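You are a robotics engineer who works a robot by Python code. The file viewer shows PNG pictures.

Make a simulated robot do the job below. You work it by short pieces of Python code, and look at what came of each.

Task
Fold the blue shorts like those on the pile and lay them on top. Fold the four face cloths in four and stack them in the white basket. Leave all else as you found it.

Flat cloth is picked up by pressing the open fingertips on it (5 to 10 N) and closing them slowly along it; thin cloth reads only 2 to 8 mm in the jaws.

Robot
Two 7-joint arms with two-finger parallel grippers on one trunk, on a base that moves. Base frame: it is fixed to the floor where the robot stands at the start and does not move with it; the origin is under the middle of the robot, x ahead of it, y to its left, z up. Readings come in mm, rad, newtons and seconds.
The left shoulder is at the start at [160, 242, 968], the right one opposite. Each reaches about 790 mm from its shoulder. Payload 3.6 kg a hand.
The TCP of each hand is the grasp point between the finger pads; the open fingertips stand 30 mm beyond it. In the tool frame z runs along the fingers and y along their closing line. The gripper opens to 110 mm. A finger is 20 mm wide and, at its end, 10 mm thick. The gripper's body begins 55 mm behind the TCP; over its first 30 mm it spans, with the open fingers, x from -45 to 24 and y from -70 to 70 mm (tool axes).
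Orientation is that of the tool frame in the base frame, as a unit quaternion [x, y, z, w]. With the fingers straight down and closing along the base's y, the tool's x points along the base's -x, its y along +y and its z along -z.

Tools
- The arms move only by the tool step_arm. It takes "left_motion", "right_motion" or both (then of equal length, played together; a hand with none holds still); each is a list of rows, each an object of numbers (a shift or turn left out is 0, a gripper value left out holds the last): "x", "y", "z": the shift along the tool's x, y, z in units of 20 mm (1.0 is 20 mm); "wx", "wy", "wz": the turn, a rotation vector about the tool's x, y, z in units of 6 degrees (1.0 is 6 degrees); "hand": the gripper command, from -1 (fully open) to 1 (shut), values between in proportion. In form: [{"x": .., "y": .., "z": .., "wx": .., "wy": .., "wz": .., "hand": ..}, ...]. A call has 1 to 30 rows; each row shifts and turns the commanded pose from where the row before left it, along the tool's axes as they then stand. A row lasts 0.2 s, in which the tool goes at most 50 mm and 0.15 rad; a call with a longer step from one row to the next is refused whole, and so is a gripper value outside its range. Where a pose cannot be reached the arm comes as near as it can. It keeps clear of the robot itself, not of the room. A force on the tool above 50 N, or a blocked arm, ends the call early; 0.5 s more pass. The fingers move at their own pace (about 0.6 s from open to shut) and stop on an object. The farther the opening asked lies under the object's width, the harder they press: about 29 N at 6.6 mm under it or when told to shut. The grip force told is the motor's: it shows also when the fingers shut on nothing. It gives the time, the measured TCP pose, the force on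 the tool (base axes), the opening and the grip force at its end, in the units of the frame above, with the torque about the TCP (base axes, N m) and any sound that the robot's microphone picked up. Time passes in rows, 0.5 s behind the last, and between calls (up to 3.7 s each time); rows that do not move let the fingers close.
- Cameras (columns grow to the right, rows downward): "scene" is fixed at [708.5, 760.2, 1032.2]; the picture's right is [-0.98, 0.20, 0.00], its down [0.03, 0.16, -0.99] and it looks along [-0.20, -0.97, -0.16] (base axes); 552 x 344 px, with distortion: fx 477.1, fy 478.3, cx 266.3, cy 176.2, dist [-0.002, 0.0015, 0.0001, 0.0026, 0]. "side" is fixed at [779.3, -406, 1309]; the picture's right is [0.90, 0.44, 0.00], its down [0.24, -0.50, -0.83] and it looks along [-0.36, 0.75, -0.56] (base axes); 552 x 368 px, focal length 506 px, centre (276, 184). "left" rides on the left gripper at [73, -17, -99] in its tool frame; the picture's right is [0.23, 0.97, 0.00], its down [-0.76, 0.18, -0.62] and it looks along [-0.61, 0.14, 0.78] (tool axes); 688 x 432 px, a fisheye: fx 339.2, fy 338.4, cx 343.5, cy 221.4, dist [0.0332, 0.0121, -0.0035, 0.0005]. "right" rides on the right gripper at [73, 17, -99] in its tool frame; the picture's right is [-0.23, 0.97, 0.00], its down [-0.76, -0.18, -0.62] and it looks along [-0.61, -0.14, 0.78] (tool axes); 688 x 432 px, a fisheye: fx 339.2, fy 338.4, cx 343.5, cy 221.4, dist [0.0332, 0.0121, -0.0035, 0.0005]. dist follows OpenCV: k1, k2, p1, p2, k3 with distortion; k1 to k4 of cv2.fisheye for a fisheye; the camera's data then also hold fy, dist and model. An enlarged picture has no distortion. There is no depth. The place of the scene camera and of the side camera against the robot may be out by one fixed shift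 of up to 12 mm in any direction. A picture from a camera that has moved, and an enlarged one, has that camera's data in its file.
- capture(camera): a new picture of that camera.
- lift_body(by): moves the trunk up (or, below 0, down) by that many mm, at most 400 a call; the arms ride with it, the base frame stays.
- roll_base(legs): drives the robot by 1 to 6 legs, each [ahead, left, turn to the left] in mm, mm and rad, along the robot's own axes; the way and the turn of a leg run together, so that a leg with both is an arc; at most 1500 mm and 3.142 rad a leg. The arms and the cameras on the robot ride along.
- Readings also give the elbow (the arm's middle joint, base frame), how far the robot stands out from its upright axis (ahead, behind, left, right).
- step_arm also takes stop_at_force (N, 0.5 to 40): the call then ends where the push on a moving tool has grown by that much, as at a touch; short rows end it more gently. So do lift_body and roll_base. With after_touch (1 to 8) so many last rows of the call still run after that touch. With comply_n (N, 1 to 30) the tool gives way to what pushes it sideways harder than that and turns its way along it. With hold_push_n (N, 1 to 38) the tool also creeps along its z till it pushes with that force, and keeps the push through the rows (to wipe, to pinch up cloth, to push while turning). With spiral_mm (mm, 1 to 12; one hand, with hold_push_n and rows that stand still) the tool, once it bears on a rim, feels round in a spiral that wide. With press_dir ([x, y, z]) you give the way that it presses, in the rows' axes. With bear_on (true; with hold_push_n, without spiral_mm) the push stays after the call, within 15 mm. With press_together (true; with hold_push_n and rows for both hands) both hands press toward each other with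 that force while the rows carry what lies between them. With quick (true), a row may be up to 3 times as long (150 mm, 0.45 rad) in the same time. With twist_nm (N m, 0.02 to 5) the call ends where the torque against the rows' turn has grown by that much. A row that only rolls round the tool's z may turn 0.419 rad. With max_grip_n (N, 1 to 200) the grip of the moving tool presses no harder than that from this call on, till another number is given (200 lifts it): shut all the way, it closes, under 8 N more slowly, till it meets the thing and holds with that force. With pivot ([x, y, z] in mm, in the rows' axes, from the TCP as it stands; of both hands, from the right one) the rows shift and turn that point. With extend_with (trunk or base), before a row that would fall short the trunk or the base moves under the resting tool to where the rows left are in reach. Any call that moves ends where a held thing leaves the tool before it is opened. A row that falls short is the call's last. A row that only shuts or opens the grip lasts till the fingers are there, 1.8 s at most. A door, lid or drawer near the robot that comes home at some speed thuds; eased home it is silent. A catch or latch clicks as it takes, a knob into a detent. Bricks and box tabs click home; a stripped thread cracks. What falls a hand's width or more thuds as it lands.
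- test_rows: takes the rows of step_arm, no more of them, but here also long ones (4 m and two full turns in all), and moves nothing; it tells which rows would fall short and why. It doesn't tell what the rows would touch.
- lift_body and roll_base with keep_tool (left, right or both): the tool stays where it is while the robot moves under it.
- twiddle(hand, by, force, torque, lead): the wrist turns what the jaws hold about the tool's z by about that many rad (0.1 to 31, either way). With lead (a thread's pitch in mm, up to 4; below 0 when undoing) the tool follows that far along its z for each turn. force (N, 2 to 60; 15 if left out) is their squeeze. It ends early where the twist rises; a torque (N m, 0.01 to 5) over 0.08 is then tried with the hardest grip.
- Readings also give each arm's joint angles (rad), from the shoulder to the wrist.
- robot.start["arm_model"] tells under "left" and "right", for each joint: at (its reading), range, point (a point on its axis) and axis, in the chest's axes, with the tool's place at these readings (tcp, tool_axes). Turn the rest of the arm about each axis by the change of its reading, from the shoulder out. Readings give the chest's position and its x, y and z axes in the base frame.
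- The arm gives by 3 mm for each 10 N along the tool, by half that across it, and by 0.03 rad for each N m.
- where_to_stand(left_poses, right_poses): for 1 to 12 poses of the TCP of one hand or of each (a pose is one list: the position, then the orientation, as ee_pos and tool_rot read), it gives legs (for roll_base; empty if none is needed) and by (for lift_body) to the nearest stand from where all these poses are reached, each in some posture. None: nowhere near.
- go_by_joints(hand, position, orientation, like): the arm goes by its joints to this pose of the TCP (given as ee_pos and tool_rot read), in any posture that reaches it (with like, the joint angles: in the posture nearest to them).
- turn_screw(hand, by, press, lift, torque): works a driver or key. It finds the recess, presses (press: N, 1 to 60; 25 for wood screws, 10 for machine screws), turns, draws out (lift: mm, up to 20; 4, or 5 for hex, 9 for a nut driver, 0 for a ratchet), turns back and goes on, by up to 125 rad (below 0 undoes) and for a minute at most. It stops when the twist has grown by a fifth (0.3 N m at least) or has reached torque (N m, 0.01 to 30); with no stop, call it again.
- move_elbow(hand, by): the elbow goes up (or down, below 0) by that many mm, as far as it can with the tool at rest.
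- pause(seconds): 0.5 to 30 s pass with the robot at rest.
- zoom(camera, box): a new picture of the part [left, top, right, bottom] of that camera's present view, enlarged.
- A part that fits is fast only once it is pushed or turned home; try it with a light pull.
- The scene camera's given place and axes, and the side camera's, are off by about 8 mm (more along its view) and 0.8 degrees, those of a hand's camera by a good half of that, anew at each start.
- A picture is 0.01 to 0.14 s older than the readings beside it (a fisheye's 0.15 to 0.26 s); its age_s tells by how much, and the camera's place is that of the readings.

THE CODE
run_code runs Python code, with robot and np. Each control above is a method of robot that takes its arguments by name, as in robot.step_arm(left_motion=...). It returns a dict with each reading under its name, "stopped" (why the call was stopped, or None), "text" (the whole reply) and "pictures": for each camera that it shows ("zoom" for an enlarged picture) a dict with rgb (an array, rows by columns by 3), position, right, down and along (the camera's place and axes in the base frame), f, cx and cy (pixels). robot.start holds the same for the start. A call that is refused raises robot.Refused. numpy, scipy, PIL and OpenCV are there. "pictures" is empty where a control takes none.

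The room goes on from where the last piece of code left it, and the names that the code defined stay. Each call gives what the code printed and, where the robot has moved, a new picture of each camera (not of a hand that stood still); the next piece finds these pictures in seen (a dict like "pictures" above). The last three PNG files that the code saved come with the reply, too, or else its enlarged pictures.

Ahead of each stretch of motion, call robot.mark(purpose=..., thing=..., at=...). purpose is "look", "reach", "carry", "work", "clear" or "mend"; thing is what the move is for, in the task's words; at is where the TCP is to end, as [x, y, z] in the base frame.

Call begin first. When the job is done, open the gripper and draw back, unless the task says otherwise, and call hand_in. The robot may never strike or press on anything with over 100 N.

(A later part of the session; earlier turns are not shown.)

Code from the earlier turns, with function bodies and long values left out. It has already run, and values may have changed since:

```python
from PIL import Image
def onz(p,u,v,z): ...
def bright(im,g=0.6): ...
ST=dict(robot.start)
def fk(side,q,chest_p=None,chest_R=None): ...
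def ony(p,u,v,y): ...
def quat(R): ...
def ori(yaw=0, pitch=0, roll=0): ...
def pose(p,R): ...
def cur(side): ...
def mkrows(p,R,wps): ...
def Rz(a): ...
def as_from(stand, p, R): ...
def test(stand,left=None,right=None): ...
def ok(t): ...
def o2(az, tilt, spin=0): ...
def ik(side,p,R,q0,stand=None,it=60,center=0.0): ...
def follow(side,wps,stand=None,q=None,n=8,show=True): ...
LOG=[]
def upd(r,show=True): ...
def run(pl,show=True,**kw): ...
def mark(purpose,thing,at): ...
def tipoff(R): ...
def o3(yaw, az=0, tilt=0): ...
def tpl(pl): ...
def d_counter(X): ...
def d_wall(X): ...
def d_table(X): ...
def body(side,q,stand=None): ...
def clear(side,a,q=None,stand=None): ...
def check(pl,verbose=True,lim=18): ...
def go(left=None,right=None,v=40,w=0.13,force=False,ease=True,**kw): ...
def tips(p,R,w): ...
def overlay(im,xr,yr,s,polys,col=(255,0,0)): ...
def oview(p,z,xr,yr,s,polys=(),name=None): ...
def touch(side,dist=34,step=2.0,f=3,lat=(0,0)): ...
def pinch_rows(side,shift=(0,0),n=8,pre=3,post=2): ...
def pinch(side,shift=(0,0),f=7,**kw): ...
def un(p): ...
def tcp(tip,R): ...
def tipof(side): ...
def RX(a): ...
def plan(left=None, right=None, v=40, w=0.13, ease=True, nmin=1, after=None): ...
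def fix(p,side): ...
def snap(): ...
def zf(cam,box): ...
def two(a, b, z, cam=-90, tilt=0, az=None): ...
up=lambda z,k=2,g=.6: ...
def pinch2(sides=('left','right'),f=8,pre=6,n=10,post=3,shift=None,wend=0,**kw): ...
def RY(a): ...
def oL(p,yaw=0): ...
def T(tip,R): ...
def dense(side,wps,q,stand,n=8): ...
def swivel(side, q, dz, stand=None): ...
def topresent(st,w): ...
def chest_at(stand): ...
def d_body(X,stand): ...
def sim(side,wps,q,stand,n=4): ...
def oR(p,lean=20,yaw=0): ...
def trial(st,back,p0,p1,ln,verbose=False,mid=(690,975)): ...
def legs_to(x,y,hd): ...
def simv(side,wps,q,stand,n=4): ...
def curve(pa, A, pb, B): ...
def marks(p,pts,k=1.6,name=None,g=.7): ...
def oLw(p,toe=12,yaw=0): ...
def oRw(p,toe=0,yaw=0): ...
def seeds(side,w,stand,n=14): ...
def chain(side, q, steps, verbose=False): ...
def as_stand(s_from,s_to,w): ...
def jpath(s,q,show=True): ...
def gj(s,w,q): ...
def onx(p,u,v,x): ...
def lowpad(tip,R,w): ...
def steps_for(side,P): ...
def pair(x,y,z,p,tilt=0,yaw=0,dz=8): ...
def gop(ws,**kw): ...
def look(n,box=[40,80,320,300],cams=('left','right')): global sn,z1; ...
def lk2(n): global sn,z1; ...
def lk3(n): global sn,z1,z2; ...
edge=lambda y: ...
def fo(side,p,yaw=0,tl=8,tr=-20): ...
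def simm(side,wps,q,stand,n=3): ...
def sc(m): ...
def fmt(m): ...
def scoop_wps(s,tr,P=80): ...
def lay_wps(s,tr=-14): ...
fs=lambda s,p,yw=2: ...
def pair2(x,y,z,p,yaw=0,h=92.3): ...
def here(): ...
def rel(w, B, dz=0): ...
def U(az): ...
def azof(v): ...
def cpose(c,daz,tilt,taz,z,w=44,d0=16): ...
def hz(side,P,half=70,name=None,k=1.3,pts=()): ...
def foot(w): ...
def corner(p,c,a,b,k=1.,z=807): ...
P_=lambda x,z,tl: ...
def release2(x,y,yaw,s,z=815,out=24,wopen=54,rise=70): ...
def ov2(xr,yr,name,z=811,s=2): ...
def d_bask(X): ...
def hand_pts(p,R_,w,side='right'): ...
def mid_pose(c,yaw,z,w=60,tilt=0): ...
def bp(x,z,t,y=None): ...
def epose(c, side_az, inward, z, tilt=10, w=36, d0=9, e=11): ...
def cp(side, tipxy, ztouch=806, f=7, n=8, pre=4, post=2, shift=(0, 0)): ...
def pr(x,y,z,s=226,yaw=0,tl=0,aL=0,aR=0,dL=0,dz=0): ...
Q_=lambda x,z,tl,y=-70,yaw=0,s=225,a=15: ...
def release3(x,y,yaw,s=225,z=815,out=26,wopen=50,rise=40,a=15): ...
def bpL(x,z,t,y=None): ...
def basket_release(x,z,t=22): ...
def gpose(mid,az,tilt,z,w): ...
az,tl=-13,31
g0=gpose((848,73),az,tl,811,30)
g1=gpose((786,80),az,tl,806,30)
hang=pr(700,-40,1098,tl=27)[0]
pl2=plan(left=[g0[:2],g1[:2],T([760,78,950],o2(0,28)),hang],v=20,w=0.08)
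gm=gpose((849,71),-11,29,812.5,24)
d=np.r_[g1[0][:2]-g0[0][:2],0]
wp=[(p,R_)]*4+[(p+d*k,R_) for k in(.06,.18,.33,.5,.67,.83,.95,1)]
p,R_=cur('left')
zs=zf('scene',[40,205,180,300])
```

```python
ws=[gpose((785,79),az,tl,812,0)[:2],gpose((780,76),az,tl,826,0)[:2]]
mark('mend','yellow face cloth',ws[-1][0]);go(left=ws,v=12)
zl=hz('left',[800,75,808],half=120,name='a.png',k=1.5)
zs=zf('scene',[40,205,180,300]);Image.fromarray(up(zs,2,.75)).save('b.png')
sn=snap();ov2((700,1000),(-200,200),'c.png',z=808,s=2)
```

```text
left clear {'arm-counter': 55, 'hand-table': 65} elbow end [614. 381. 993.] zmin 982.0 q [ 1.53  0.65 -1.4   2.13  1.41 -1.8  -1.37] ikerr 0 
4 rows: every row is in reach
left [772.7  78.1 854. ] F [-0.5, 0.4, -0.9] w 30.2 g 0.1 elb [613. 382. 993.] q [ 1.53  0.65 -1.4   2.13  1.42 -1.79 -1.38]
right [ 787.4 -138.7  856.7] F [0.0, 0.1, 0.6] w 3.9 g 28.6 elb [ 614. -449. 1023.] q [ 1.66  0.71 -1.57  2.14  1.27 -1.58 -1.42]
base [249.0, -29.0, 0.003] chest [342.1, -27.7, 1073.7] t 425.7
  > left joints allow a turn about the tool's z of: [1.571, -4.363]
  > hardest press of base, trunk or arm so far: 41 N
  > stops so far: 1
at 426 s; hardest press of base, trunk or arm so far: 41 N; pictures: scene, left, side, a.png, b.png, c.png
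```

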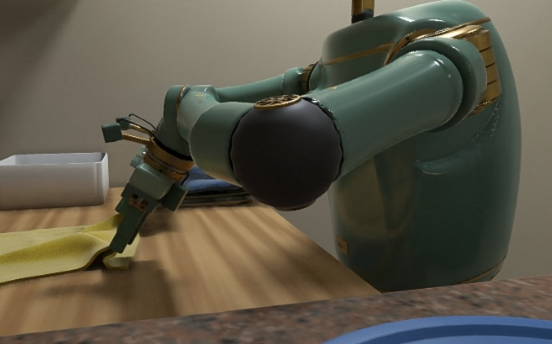

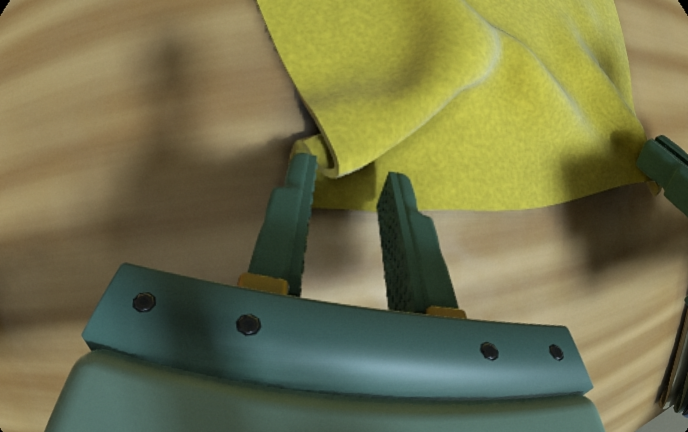

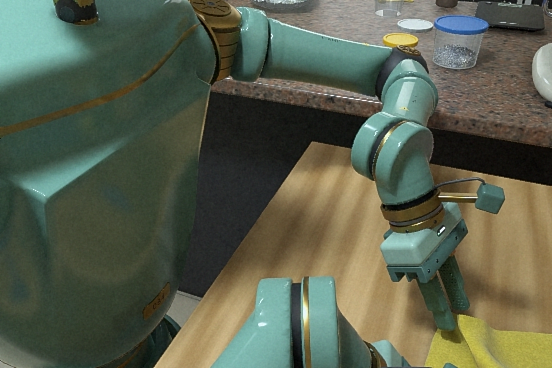

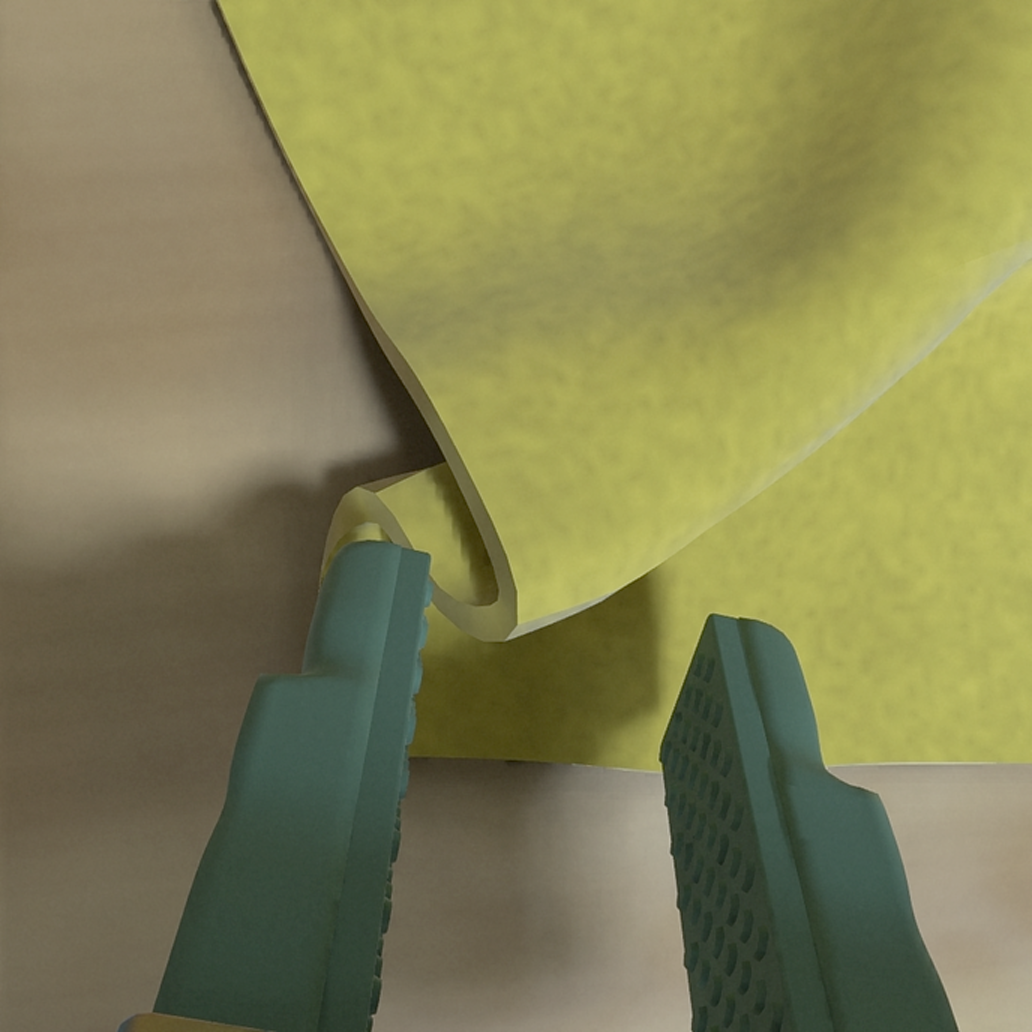

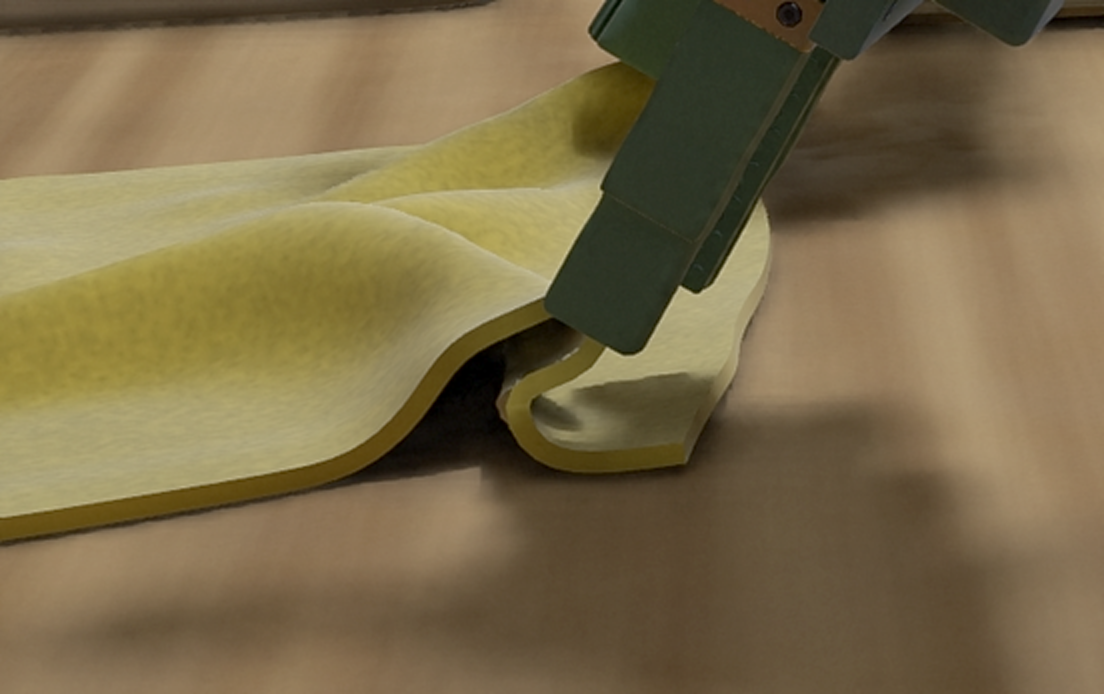

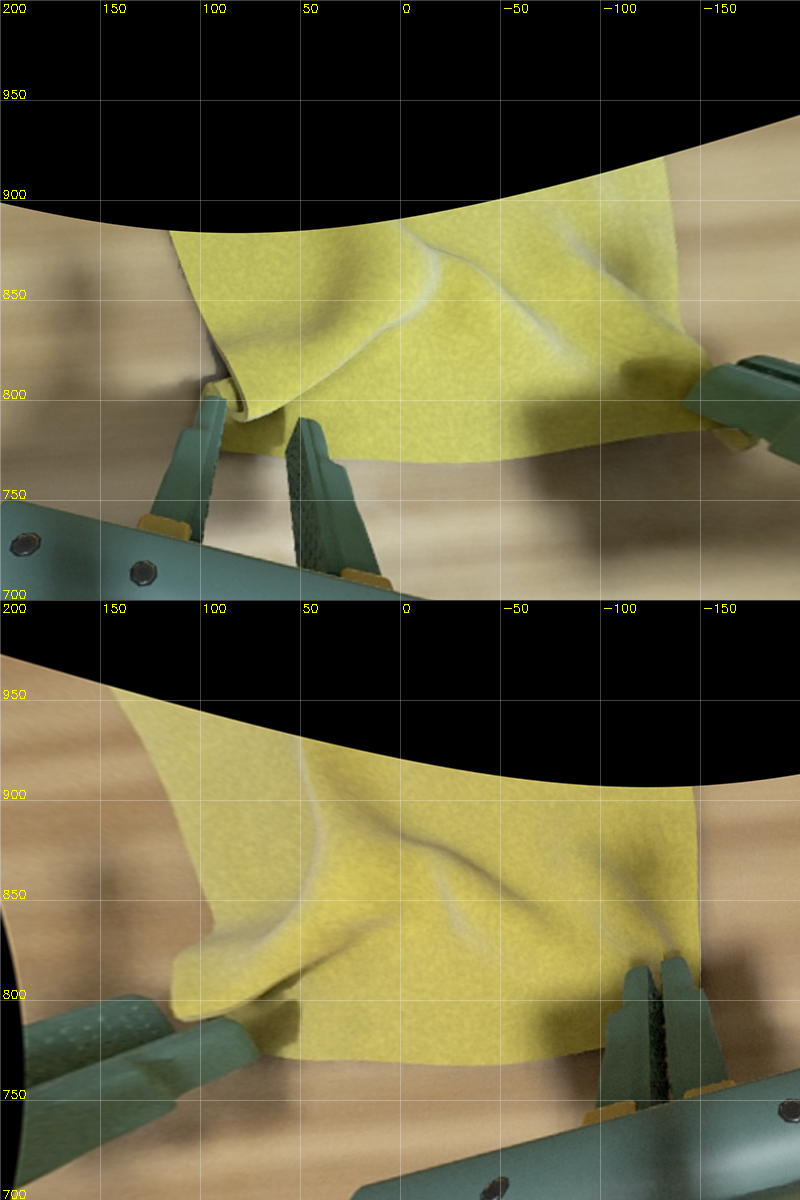

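```python
print([onz(zl,u/1.5,v/1.5,806).round(1) for u,v in[(415,757),(660,770),(1030,762),(322,585)]])
az,tl=-6,35
g0=gpose((777.5,75),az,tl,813,30)
mark('reach','yellow face cloth',g0[0]);go(left=[g0[:2]],v=10,w=0.06)
zl=hz('left',[790,75,808],half=120,name='a.png',k=1.5,pts=foot(gpose((777.5,75),az,tl,805,30)))
zs=zf('scene',[70,215,170,290]);Image.fromarray(up(zs,2,.75)).save('b.png')
```

```text
[array([774.2,  89.6, 806. ]), array([770.8,  57.1, 806. ]), array([769.3,   4.9, 806. ]), array([796.7, 100.3, 806. ])]
left clear {'arm-counter': 62, 'hand-table': 66} elbow end [616. 373. 982.] zmin 982.0 q [ 1.5   0.62 -1.45  2.17  1.3  -1.88 -1.15] ikerr 0 
4 rows: every row is in reach
left [768.1  76.5 843. ] F [-0.8, 0.5, -1.1] w 30.2 g 0.0 elb [616. 373. 983.] q [ 1.51  0.62 -1.45  2.17  1.31 -1.89 -1.14]
right [ 787.4 -138.6  856.7] F [-0.2, 0.2, 0.5] w 3.9 g 28.9 elb [ 614. -449. 1023.] q [ 1.66  0.71 -1.57  2.14  1.27 -1.58 -1.42]
base [249.0, -29.0, 0.003] chest [342.1, -27.5, 1073.7] t 426.8
  > left joints allow a turn about the tool's z of: [1.92, -5.061]
  > hardest press of base, trunk or arm so far: 41 N
  > stops so far: 1
at 427 s; hardest press of base, trunk or arm so far: 41 N; pictures: scene, left, side, a.png, b.png
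```

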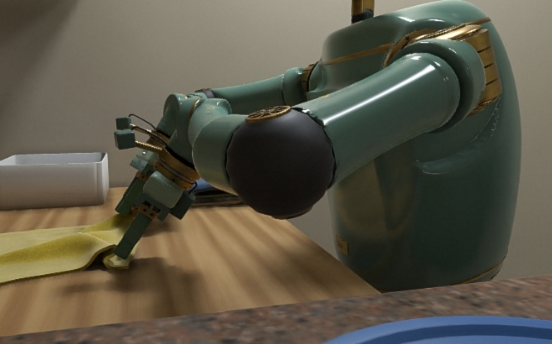

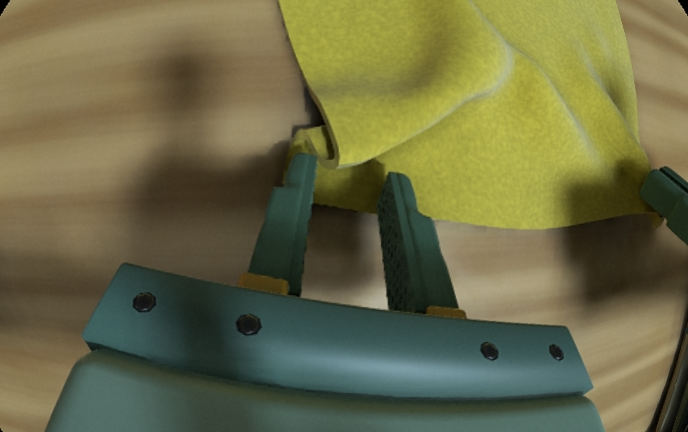

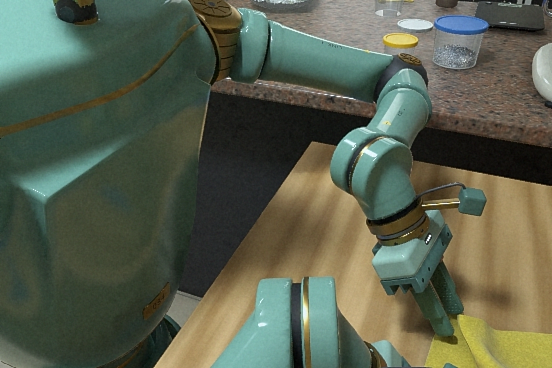

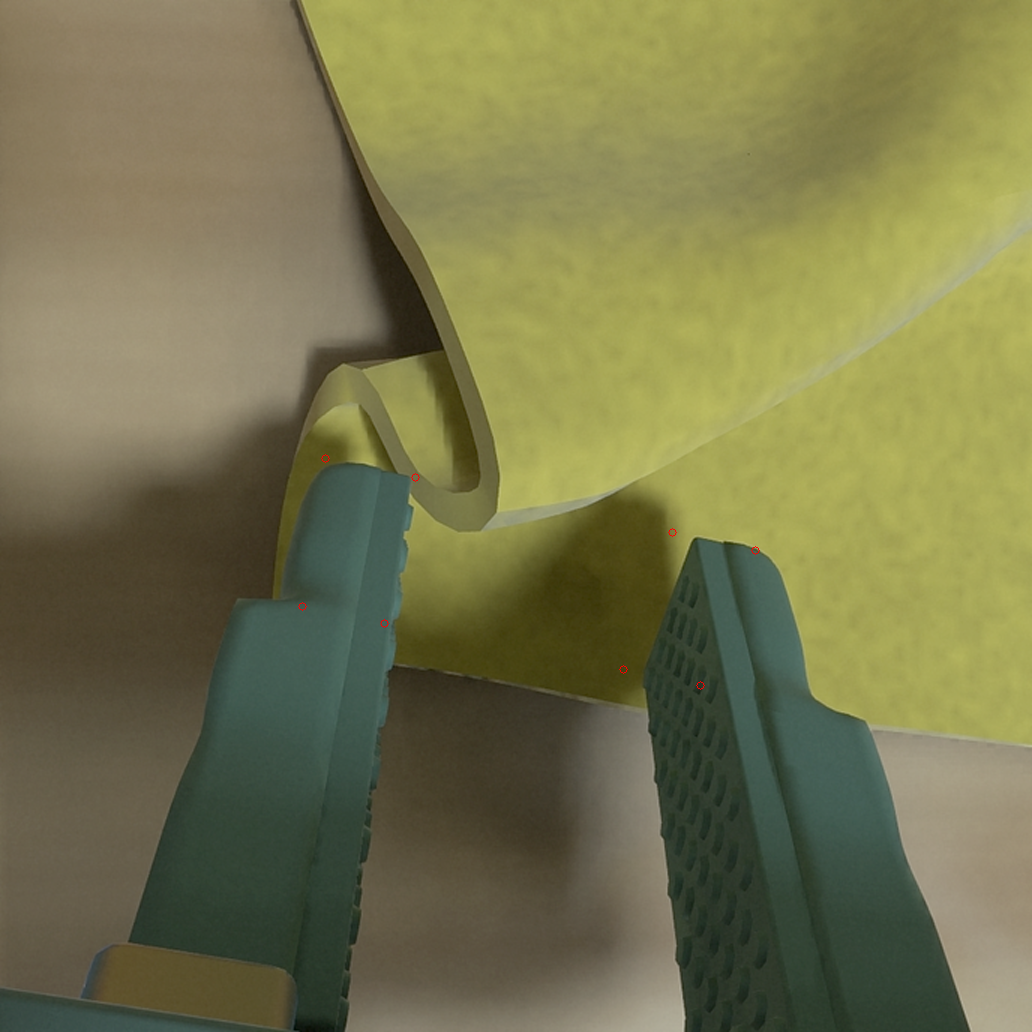

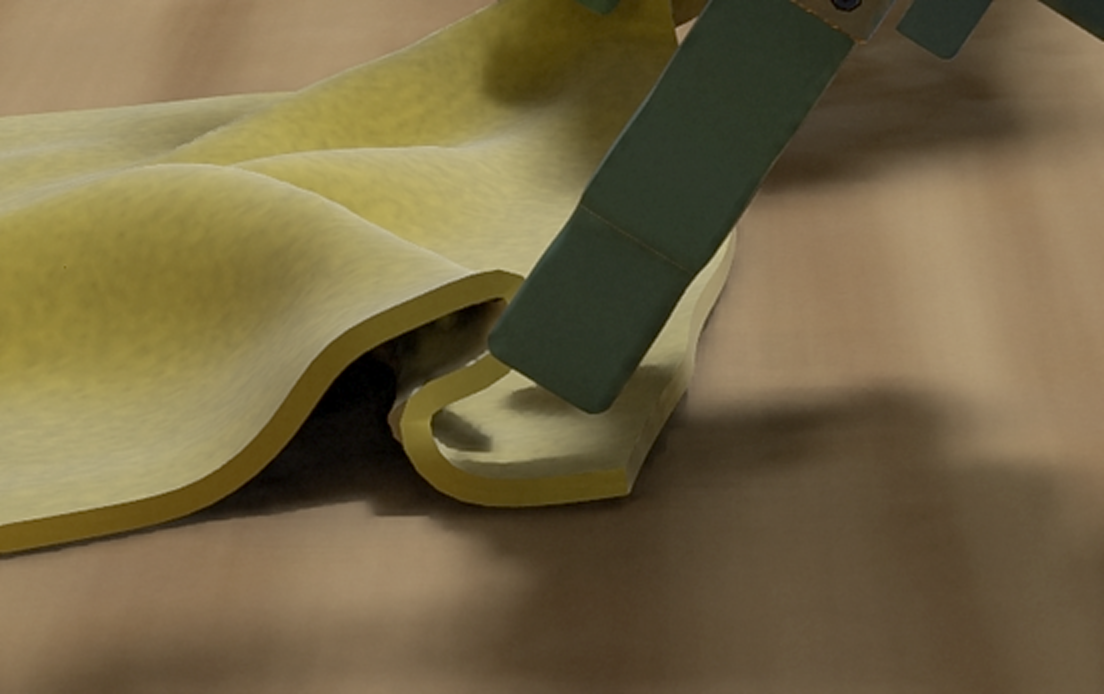

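```python
mark('reach','yellow face cloth',gpose((771,75),az,tl,804,0)[0])
cp('left',(778.5,75),ztouch=803,f=7,shift=(-8,0))
zl=hz('left',[780,75,808],half=120,name='a.png',k=1.5)
zs=zf('scene',[70,215,170,290]);Image.fromarray(up(zs,2,.75)).save('b.png')
```

```text
left [762.2  74.7 833.5] F [1.9, -2.8, 7.0] w 3.9 g 18.8 elb [614. 373. 976.] q [ 1.48  0.62 -1.47  2.18  1.26 -1.88 -1.13]
right [ 786.9 -138.3  856.4] F [-0.6, 3.2, 0.1] w 3.9 g 29.3 elb [ 614. -449. 1023.] q [ 1.66  0.71 -1.57  2.14  1.27 -1.58 -1.42]
base [249.0, -29.0, 0.003] chest [341.7, -27.8, 1073.7] t 430.2
  > left joints allow a turn about the tool's z of: [1.92, -5.061]
  > hardest press of base, trunk or arm so far: 41 N
  > stops so far: 1
tip at [771.4  73.8 803.3]
at 430 s; hardest press of base, trunk or arm so far: 41 N; pictures: scene, left, side, a.png, b.png
```

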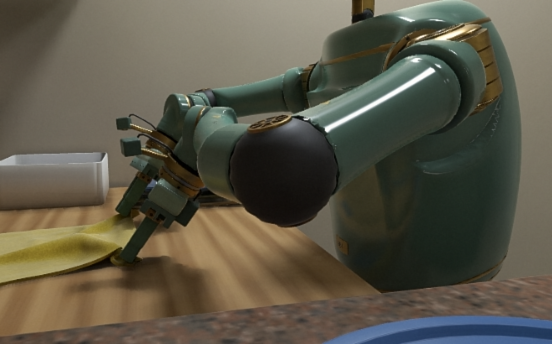

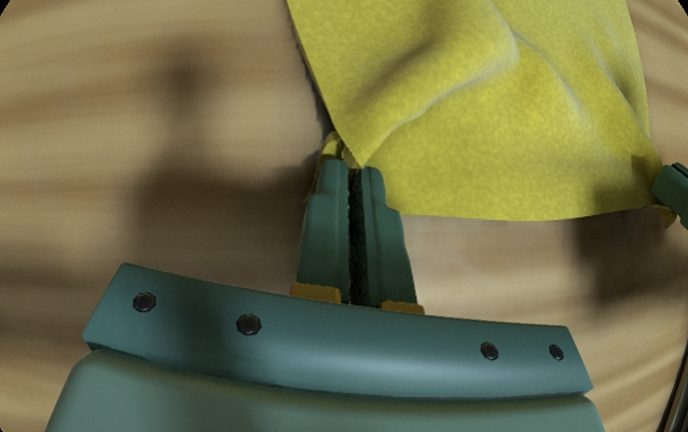

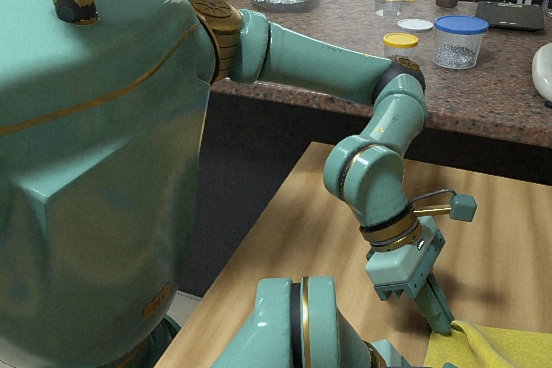

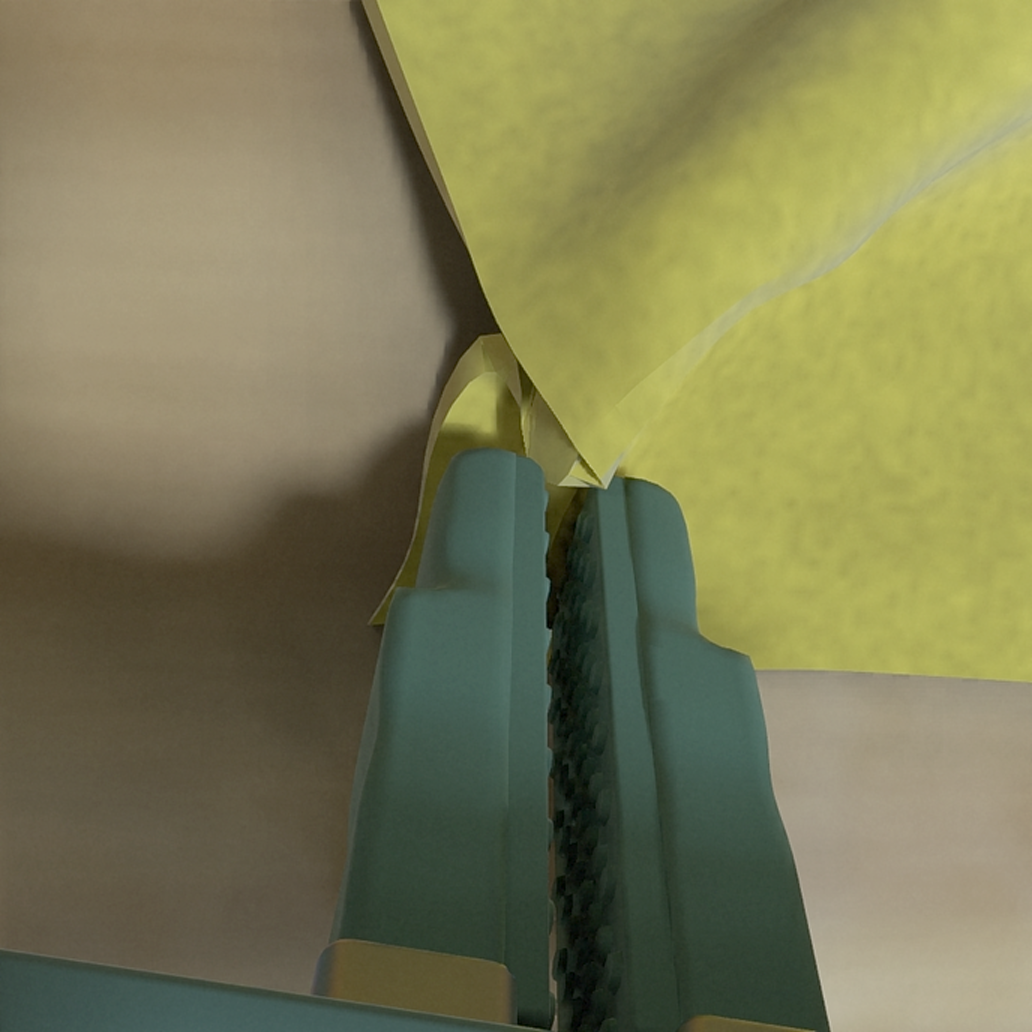

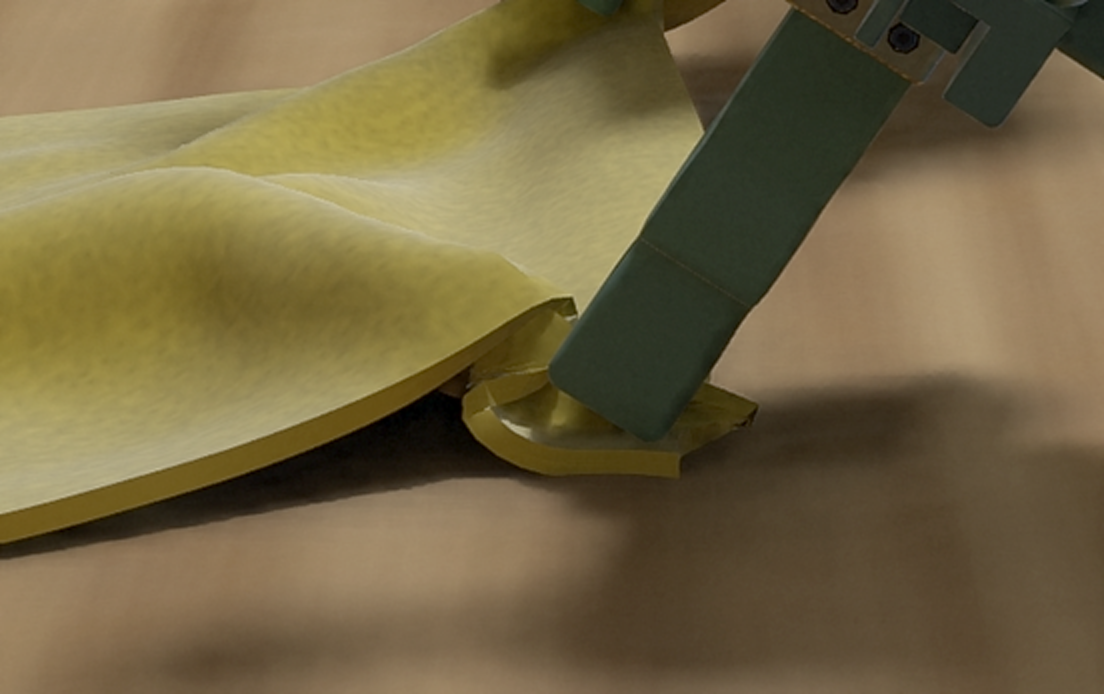

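```python
Y_=lambda x,z,tl,y=-45,yaw=0,s=207,aL=-2,aR=-10,dL=-8:pr(x,y,z,s=s,yaw=yaw,tl=tl,aL=aL,aR=aR,dL=dL)
print([np.round(cur(s)[0]+cur(s)[1][:,2]*30,1) for s in('left','right')])
ws=[Y_(782,862,38,y=-32,yaw=4,dL=-4),Y_(745,970,36,y=-40,yaw=2),Y_(700,1055,35),Y_(690,1082,35)]
mark('work','yellow face cloth',ws[-1][1][0]);gop(ws,v=32)
sn=snap()
Image.fromarray(up(zf('scene',[60,40,320,290]),2,.75)).save('b.png')
zl=hz('left',tipof('left'),half=130,name='a.png',k=1.3)
```

```text
[array([779.5,  72.9, 809.1]), array([ 803.8, -133.6,  832.1])]
left clear {'arm-counter': 70} elbow end [ 608.  340. 1212.] zmin 986.0 q [ 2.34  0.5  -1.31  2.11  2.54 -2.25 -0.75] ikerr 0 
right clear {} elbow end [ 573. -436. 1228.] zmin 1028.0 q [ 2.47  0.65 -1.43  2.28  2.38 -2.07 -0.99] ikerr 0 
11 rows: every row is in reach
left [ 678.2   57.9 1106.3] F [-0.2, -1.6, -1.3] w 3.9 g 17.7 elb [ 607.  339. 1214.] q [ 2.35  0.5  -1.33  2.1   2.53 -2.22 -0.76]
right [ 672.8 -147.  1106.7] F [-0.2, 2.2, 0.1] w 3.9 g 29.3 elb [ 572. -434. 1231.] q [ 2.49  0.65 -1.44  2.27  2.38 -2.05 -1.  ]
base [249.0, -29.0, 0.003] chest [342.4, -28.0, 1072.9] t 432.9
  > left joints allow a turn about the tool's z of: [2.618, -4.189]
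  > right joints allow a turn about the tool's z of: [4.189, -2.618]
  > hardest press of base, trunk or arm so far: 41 N
  > stops so far: 1
at 435 s; hardest press of base, trunk or arm so far: 41 N; pictures: scene, right, left, side, b.png, a.png
```

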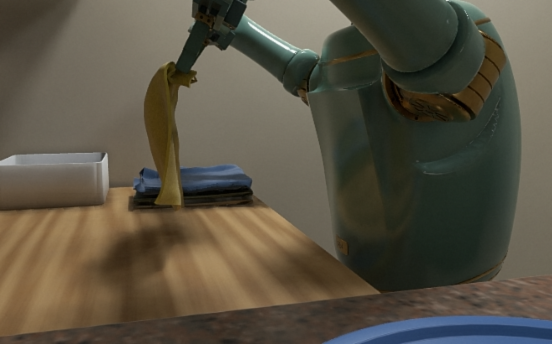

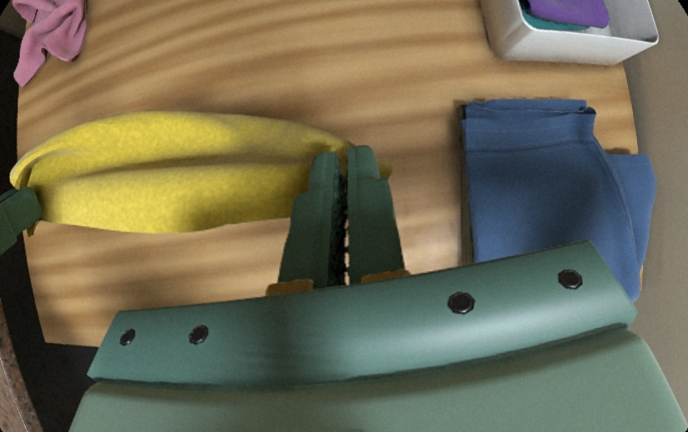

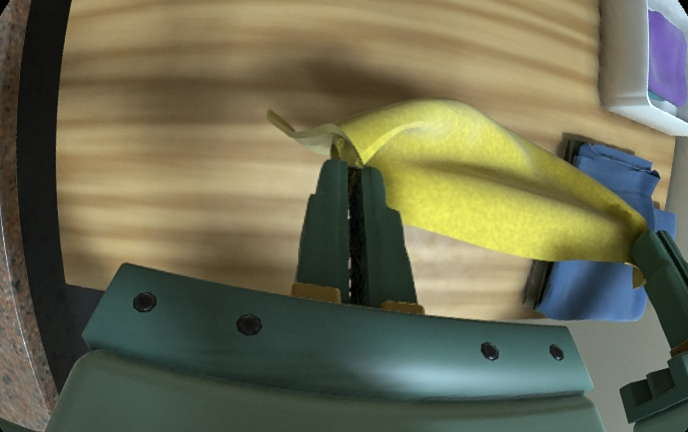

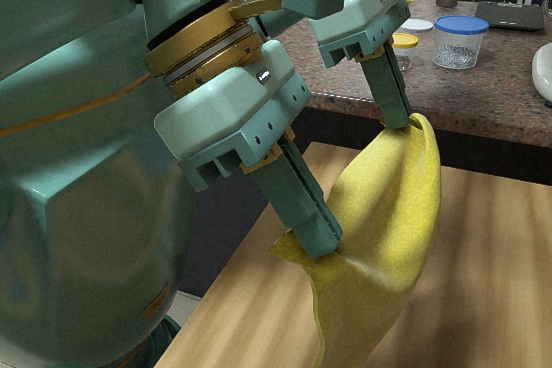

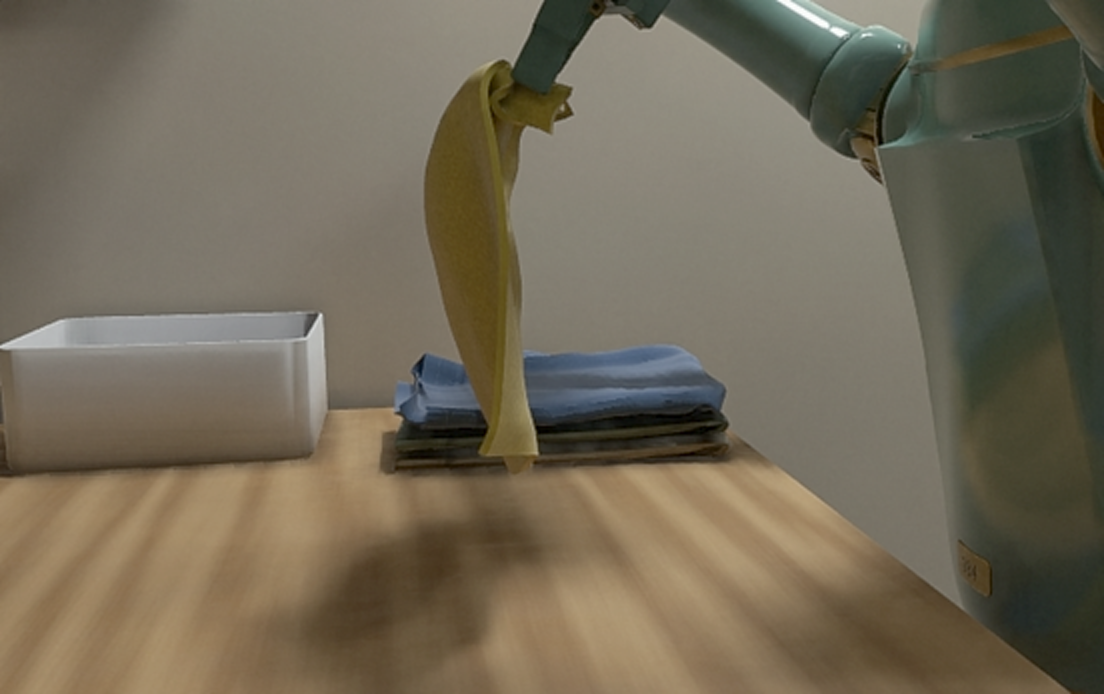

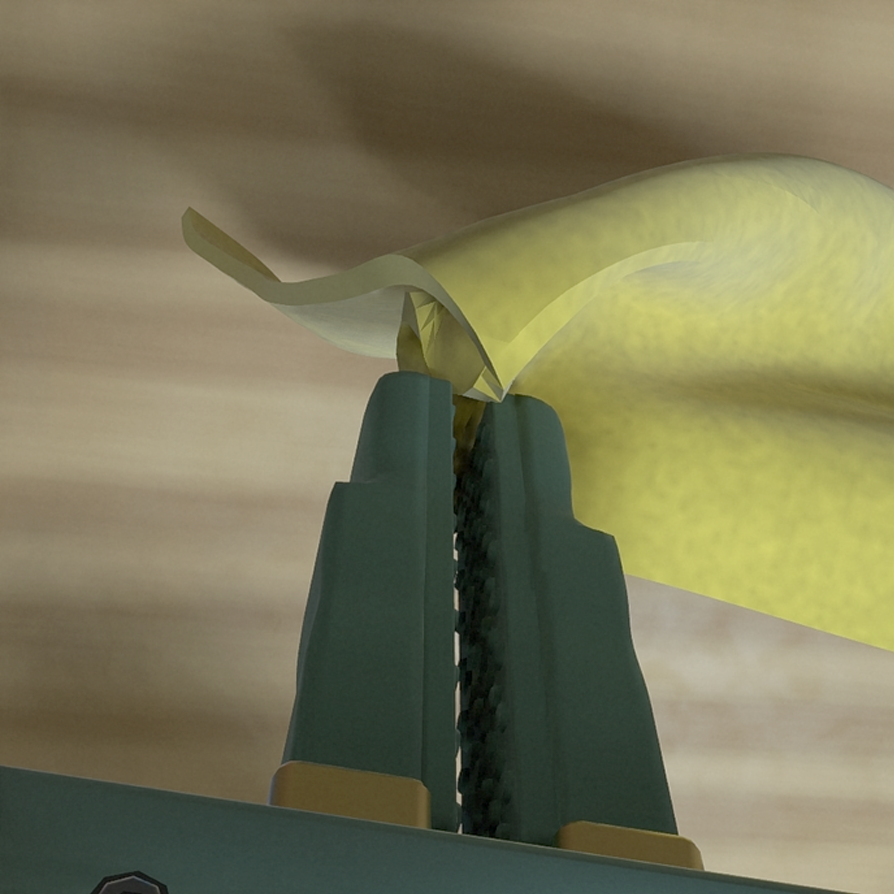

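```python
z=zf('scene',[60,40,320,290])
print('bottom L',ony(z,485/2,453/2,95).round(),ony(z,535/2,453/2,95).round(),'bottom R',ony(z,517/2,470/2,-185).round())
print([onz(sn['left'],268,110,zz).round() for zz in(850,865,880)])
Image.fromarray(up(zf('scene',[0,0,200,160]),2,.6)).save('b.png')
```

```text
bottom L [717.  95. 887.] [692.  95. 886.] bottom R [ 698. -185.  813.]
[array([738., 132., 850.]), array([737., 130., 865.]), array([735., 127., 880.])]
at 439 s; hardest press of base, trunk or arm so far: 41 N; pictures: b.png
```

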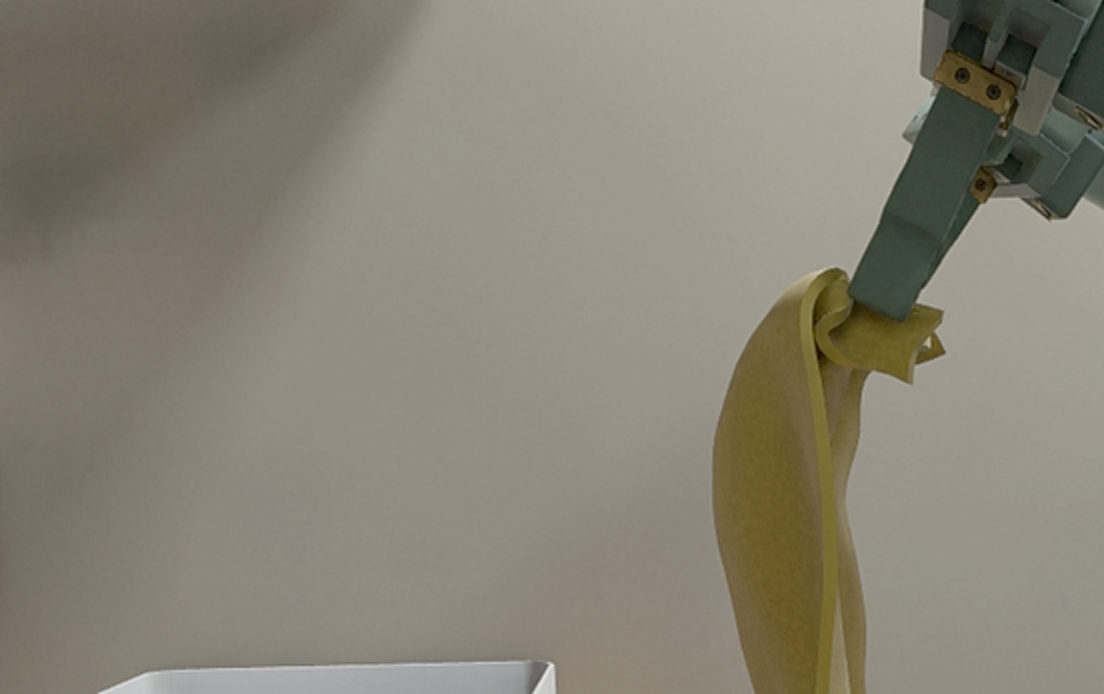

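```python
c=[]
for i,r in enumerate([robot.start]+LOG):
    for k,p in r.get('pictures',{}).items():
        if k in('left','right'):
            c.append((float(np.dot(p['along'],[.6,0,.8])),i,k,p))
c.sort(key=lambda x:-x[0])
for x in c[:10]: print(round(x[0],2),x[1],x[2],np.round(x[3]['position']),np.round(x[3]['along'],2))
sel=[c[0],c[1],c[3],c[6]]
Image.fromarray(np.vstack([np.hstack([bright(s[3]['rgb'],.7) for s in sel[:2]]),np.hstack([bright(s[3]['rgb'],.7) for s in sel[2:]])])).save('a.png')
```

```text
-0.26 0 left [ 436.  288. 1084.] [ 0.61  0.15 -0.78]
-0.26 0 right [ 373.  -82. 1073.] [ 0.61 -0.14 -0.78]
Traceback (most recent call last):
  File "code201", line 8, in <module>
    sel=[c[0],c[1],c[3],c[6]]
                   ~^^^
IndexError: list index out of range
at 439 s; hardest press of base, trunk or arm so far: 41 N; pictures: none, as the robot has not moved
```

```python
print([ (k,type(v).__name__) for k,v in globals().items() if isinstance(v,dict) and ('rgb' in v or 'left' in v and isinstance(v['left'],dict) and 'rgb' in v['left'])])
zs1=zf('side',[440,0,552,120])
im=np.hstack([bright(robot.start['pictures']['left']['rgb'],.6),bright(robot.start['pictures']['right']['rgb'],.6)])
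Image.fromarray(im).save('a.png')
# zooms centred on a picture's edge see beyond it
z=zf('scene',[0,0,260,40]);Image.fromarray(up(z,1.6,.6)).save('b.png');print(z['rgb'].shape)
```

```text
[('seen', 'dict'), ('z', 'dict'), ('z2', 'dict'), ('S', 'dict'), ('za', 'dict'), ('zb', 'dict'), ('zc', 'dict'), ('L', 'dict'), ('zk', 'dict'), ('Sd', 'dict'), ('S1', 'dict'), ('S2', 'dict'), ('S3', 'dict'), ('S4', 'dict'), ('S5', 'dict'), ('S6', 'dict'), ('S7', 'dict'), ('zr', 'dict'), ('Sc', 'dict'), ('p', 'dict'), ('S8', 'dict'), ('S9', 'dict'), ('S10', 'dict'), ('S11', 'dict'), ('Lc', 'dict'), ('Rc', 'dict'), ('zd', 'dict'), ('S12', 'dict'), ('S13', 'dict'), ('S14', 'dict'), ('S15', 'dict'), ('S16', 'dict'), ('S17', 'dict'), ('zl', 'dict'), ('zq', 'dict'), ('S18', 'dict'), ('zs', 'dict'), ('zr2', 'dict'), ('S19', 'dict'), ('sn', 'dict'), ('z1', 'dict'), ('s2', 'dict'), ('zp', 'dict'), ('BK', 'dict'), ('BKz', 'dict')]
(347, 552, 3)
at 443 s; hardest press of base, trunk or arm so far: 41 N; pictures: a.png, b.png
```

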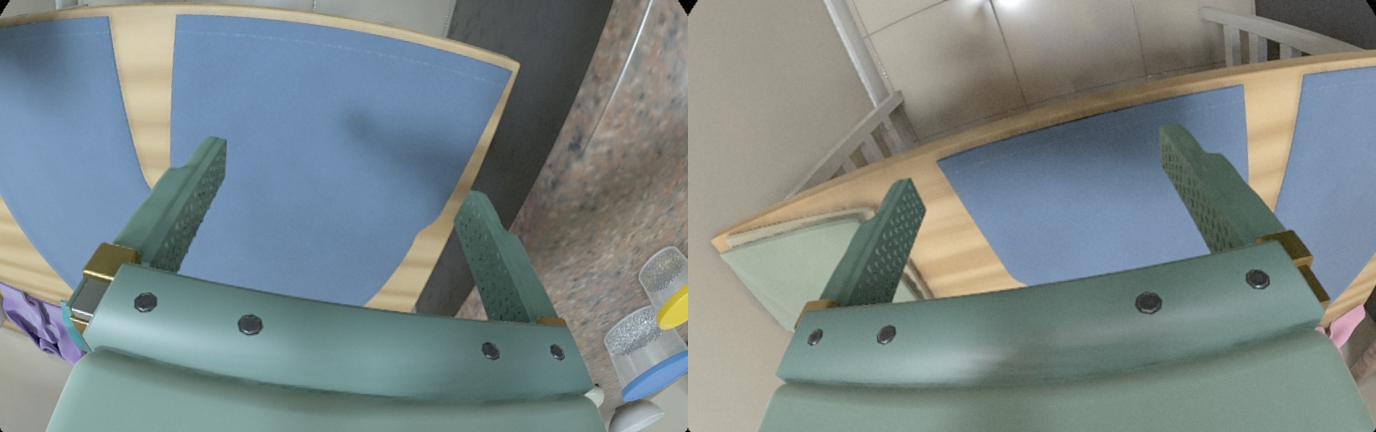

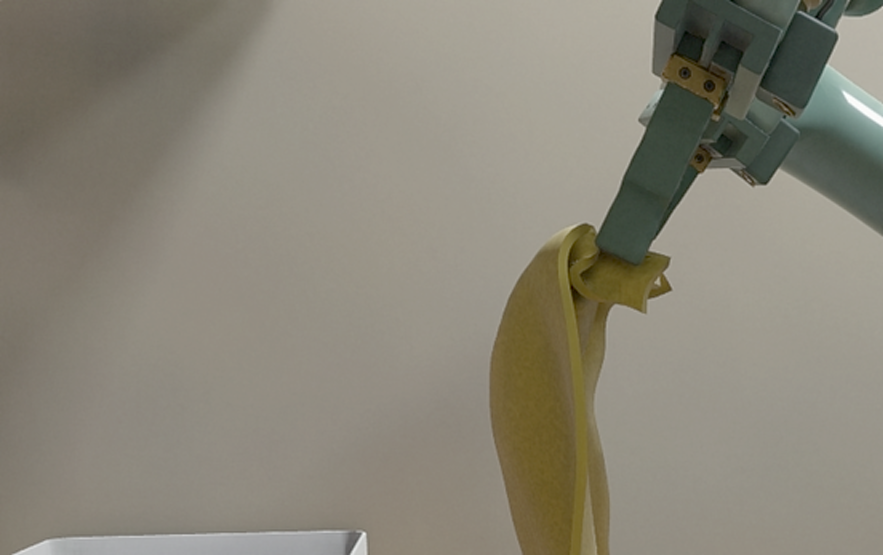

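```python
def two(L,Rr,tL,tR,aL=-2,aR=10):
    RL=RY(-tL)@o2(aL,0);RR=RY(-tR)@o2(aR,0)
    print(round(float(np.linalg.norm(np.array(L,float)-Rr))),end=' ')
    return (np.array(L,float)-RL[:,2]*30,RL),(np.array(Rr,float)-RR[:,2]*30,RR)
ws=[two((850,55,1050),(830,-143,1092),36,40),two((995,54,1030),(972,-142,1085),42,44),two((1003,54,1003),(978,-142,1060),42,44),
    two((965,52,942),(935,-144,995),39,42),two((902,50,868),(868,-148,905),36,40),two((848,49,826),(808,-151,850),35,38),two((815,48,814),(775,-153,836),35,36)]
pl=plan(left=[w[0] for w in ws],right=[w[1] for w in ws],v=34)
print(check(pl))
pl2=plan(left=[two((745,44,809),(775,-153,836),35,36)[0]],right=[ws[-1][1]],after=pl,v=10);print(check(pl2))
```

```text
203 205 206 205 204 205 206 left clear {'hand-table': 60} elbow end [623. 325. 939.] zmin 939.0 q [ 1.36  0.45 -1.28  1.99  1.29 -2.07 -1.15] ikerr 0 
right clear {} elbow end [ 619. -441. 1016.] zmin 1016.0 q [ 1.64  0.67 -1.56  2.25  1.38 -1.93 -1.12] ikerr 0 
20 rows: every row is in reach
True
201 left clear {'hand-table': 55} elbow end [619. 328. 932.] zmin 932.0 q [ 1.34  0.46 -1.37  2.22  1.39 -2.29 -0.83] ikerr 0 
right clear {} elbow end [ 619. -441. 1016.] zmin 1016.0 q [ 1.64  0.67 -1.56  2.25  1.38 -1.93 -1.12] ikerr 0 
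29 rows: every row is in reach
True
at 448 s; hardest press of base, trunk or arm so far: 41 N; pictures: scene, side
```

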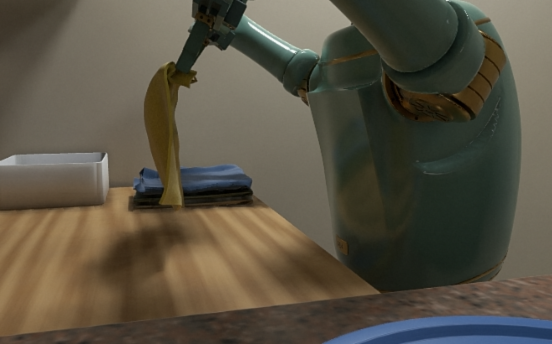

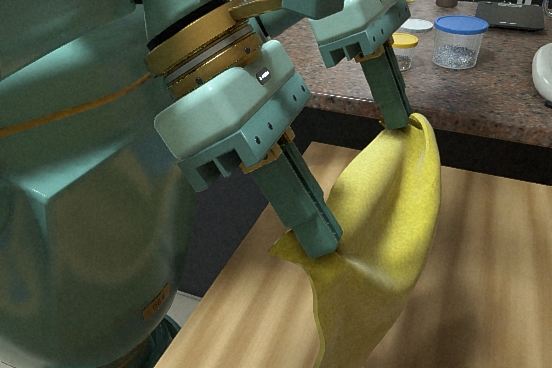

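```python
ws=ws[:5]+[two((848,49,840),(808,-151,858),35,38),two((812,48,830),(777,-153,840),35,36),two((815,48,815),(775,-153,836),35,36)]
mark('mend','yellow face cloth',ws[-1][0][0]);gop(ws,v=32)
sn=snap();ov2((700,1060),(-240,160),'c.png',z=808,s=1.8)
zs=zf('scene',[0,190,180,310]);Image.fromarray(up(zs,2,.75)).save('b.png')
zl=hz('left',tipof('left'),half=130,name='a.png',k=1.3)
```

```text
205 204 206 left clear {'hand-table': 61} elbow end [624. 325. 941.] zmin 941.0 q [ 1.37  0.45 -1.29  1.99  1.29 -2.07 -1.14] ikerr 0 
right clear {} elbow end [ 619. -441. 1017.] zmin 1017.0 q [ 1.64  0.67 -1.56  2.25  1.38 -1.93 -1.12] ikerr 0 
22 rows: every row is in reach
left [797.2  48.4 838.9] F [-1.0, -1.3, -0.6] w 3.9 g 17.9 elb [626. 327. 948.] q [ 1.39  0.46 -1.32  2.    1.29 -2.05 -1.13]
right [ 758.8 -154.1  860.4] F [0.0, 1.6, 0.2] w 3.9 g 28.7 elb [ 618. -442. 1019.] q [ 1.65  0.68 -1.57  2.25  1.36 -1.92 -1.12]
base [249.1, -29.0, 0.003] chest [342.0, -27.9, 1073.4] t 453.1
  > left joints allow a turn about the tool's z of: [1.92, -5.061]
  > right joints allow a turn about the tool's z of: [4.189, -1.92]
  > hardest press of base, trunk or arm so far: 41 N
  > stops so far: 1
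at 453 s; hardest press of base, trunk or arm so far: 41 N; pictures: scene, right, left, side, c.png, b.png, a.png
```

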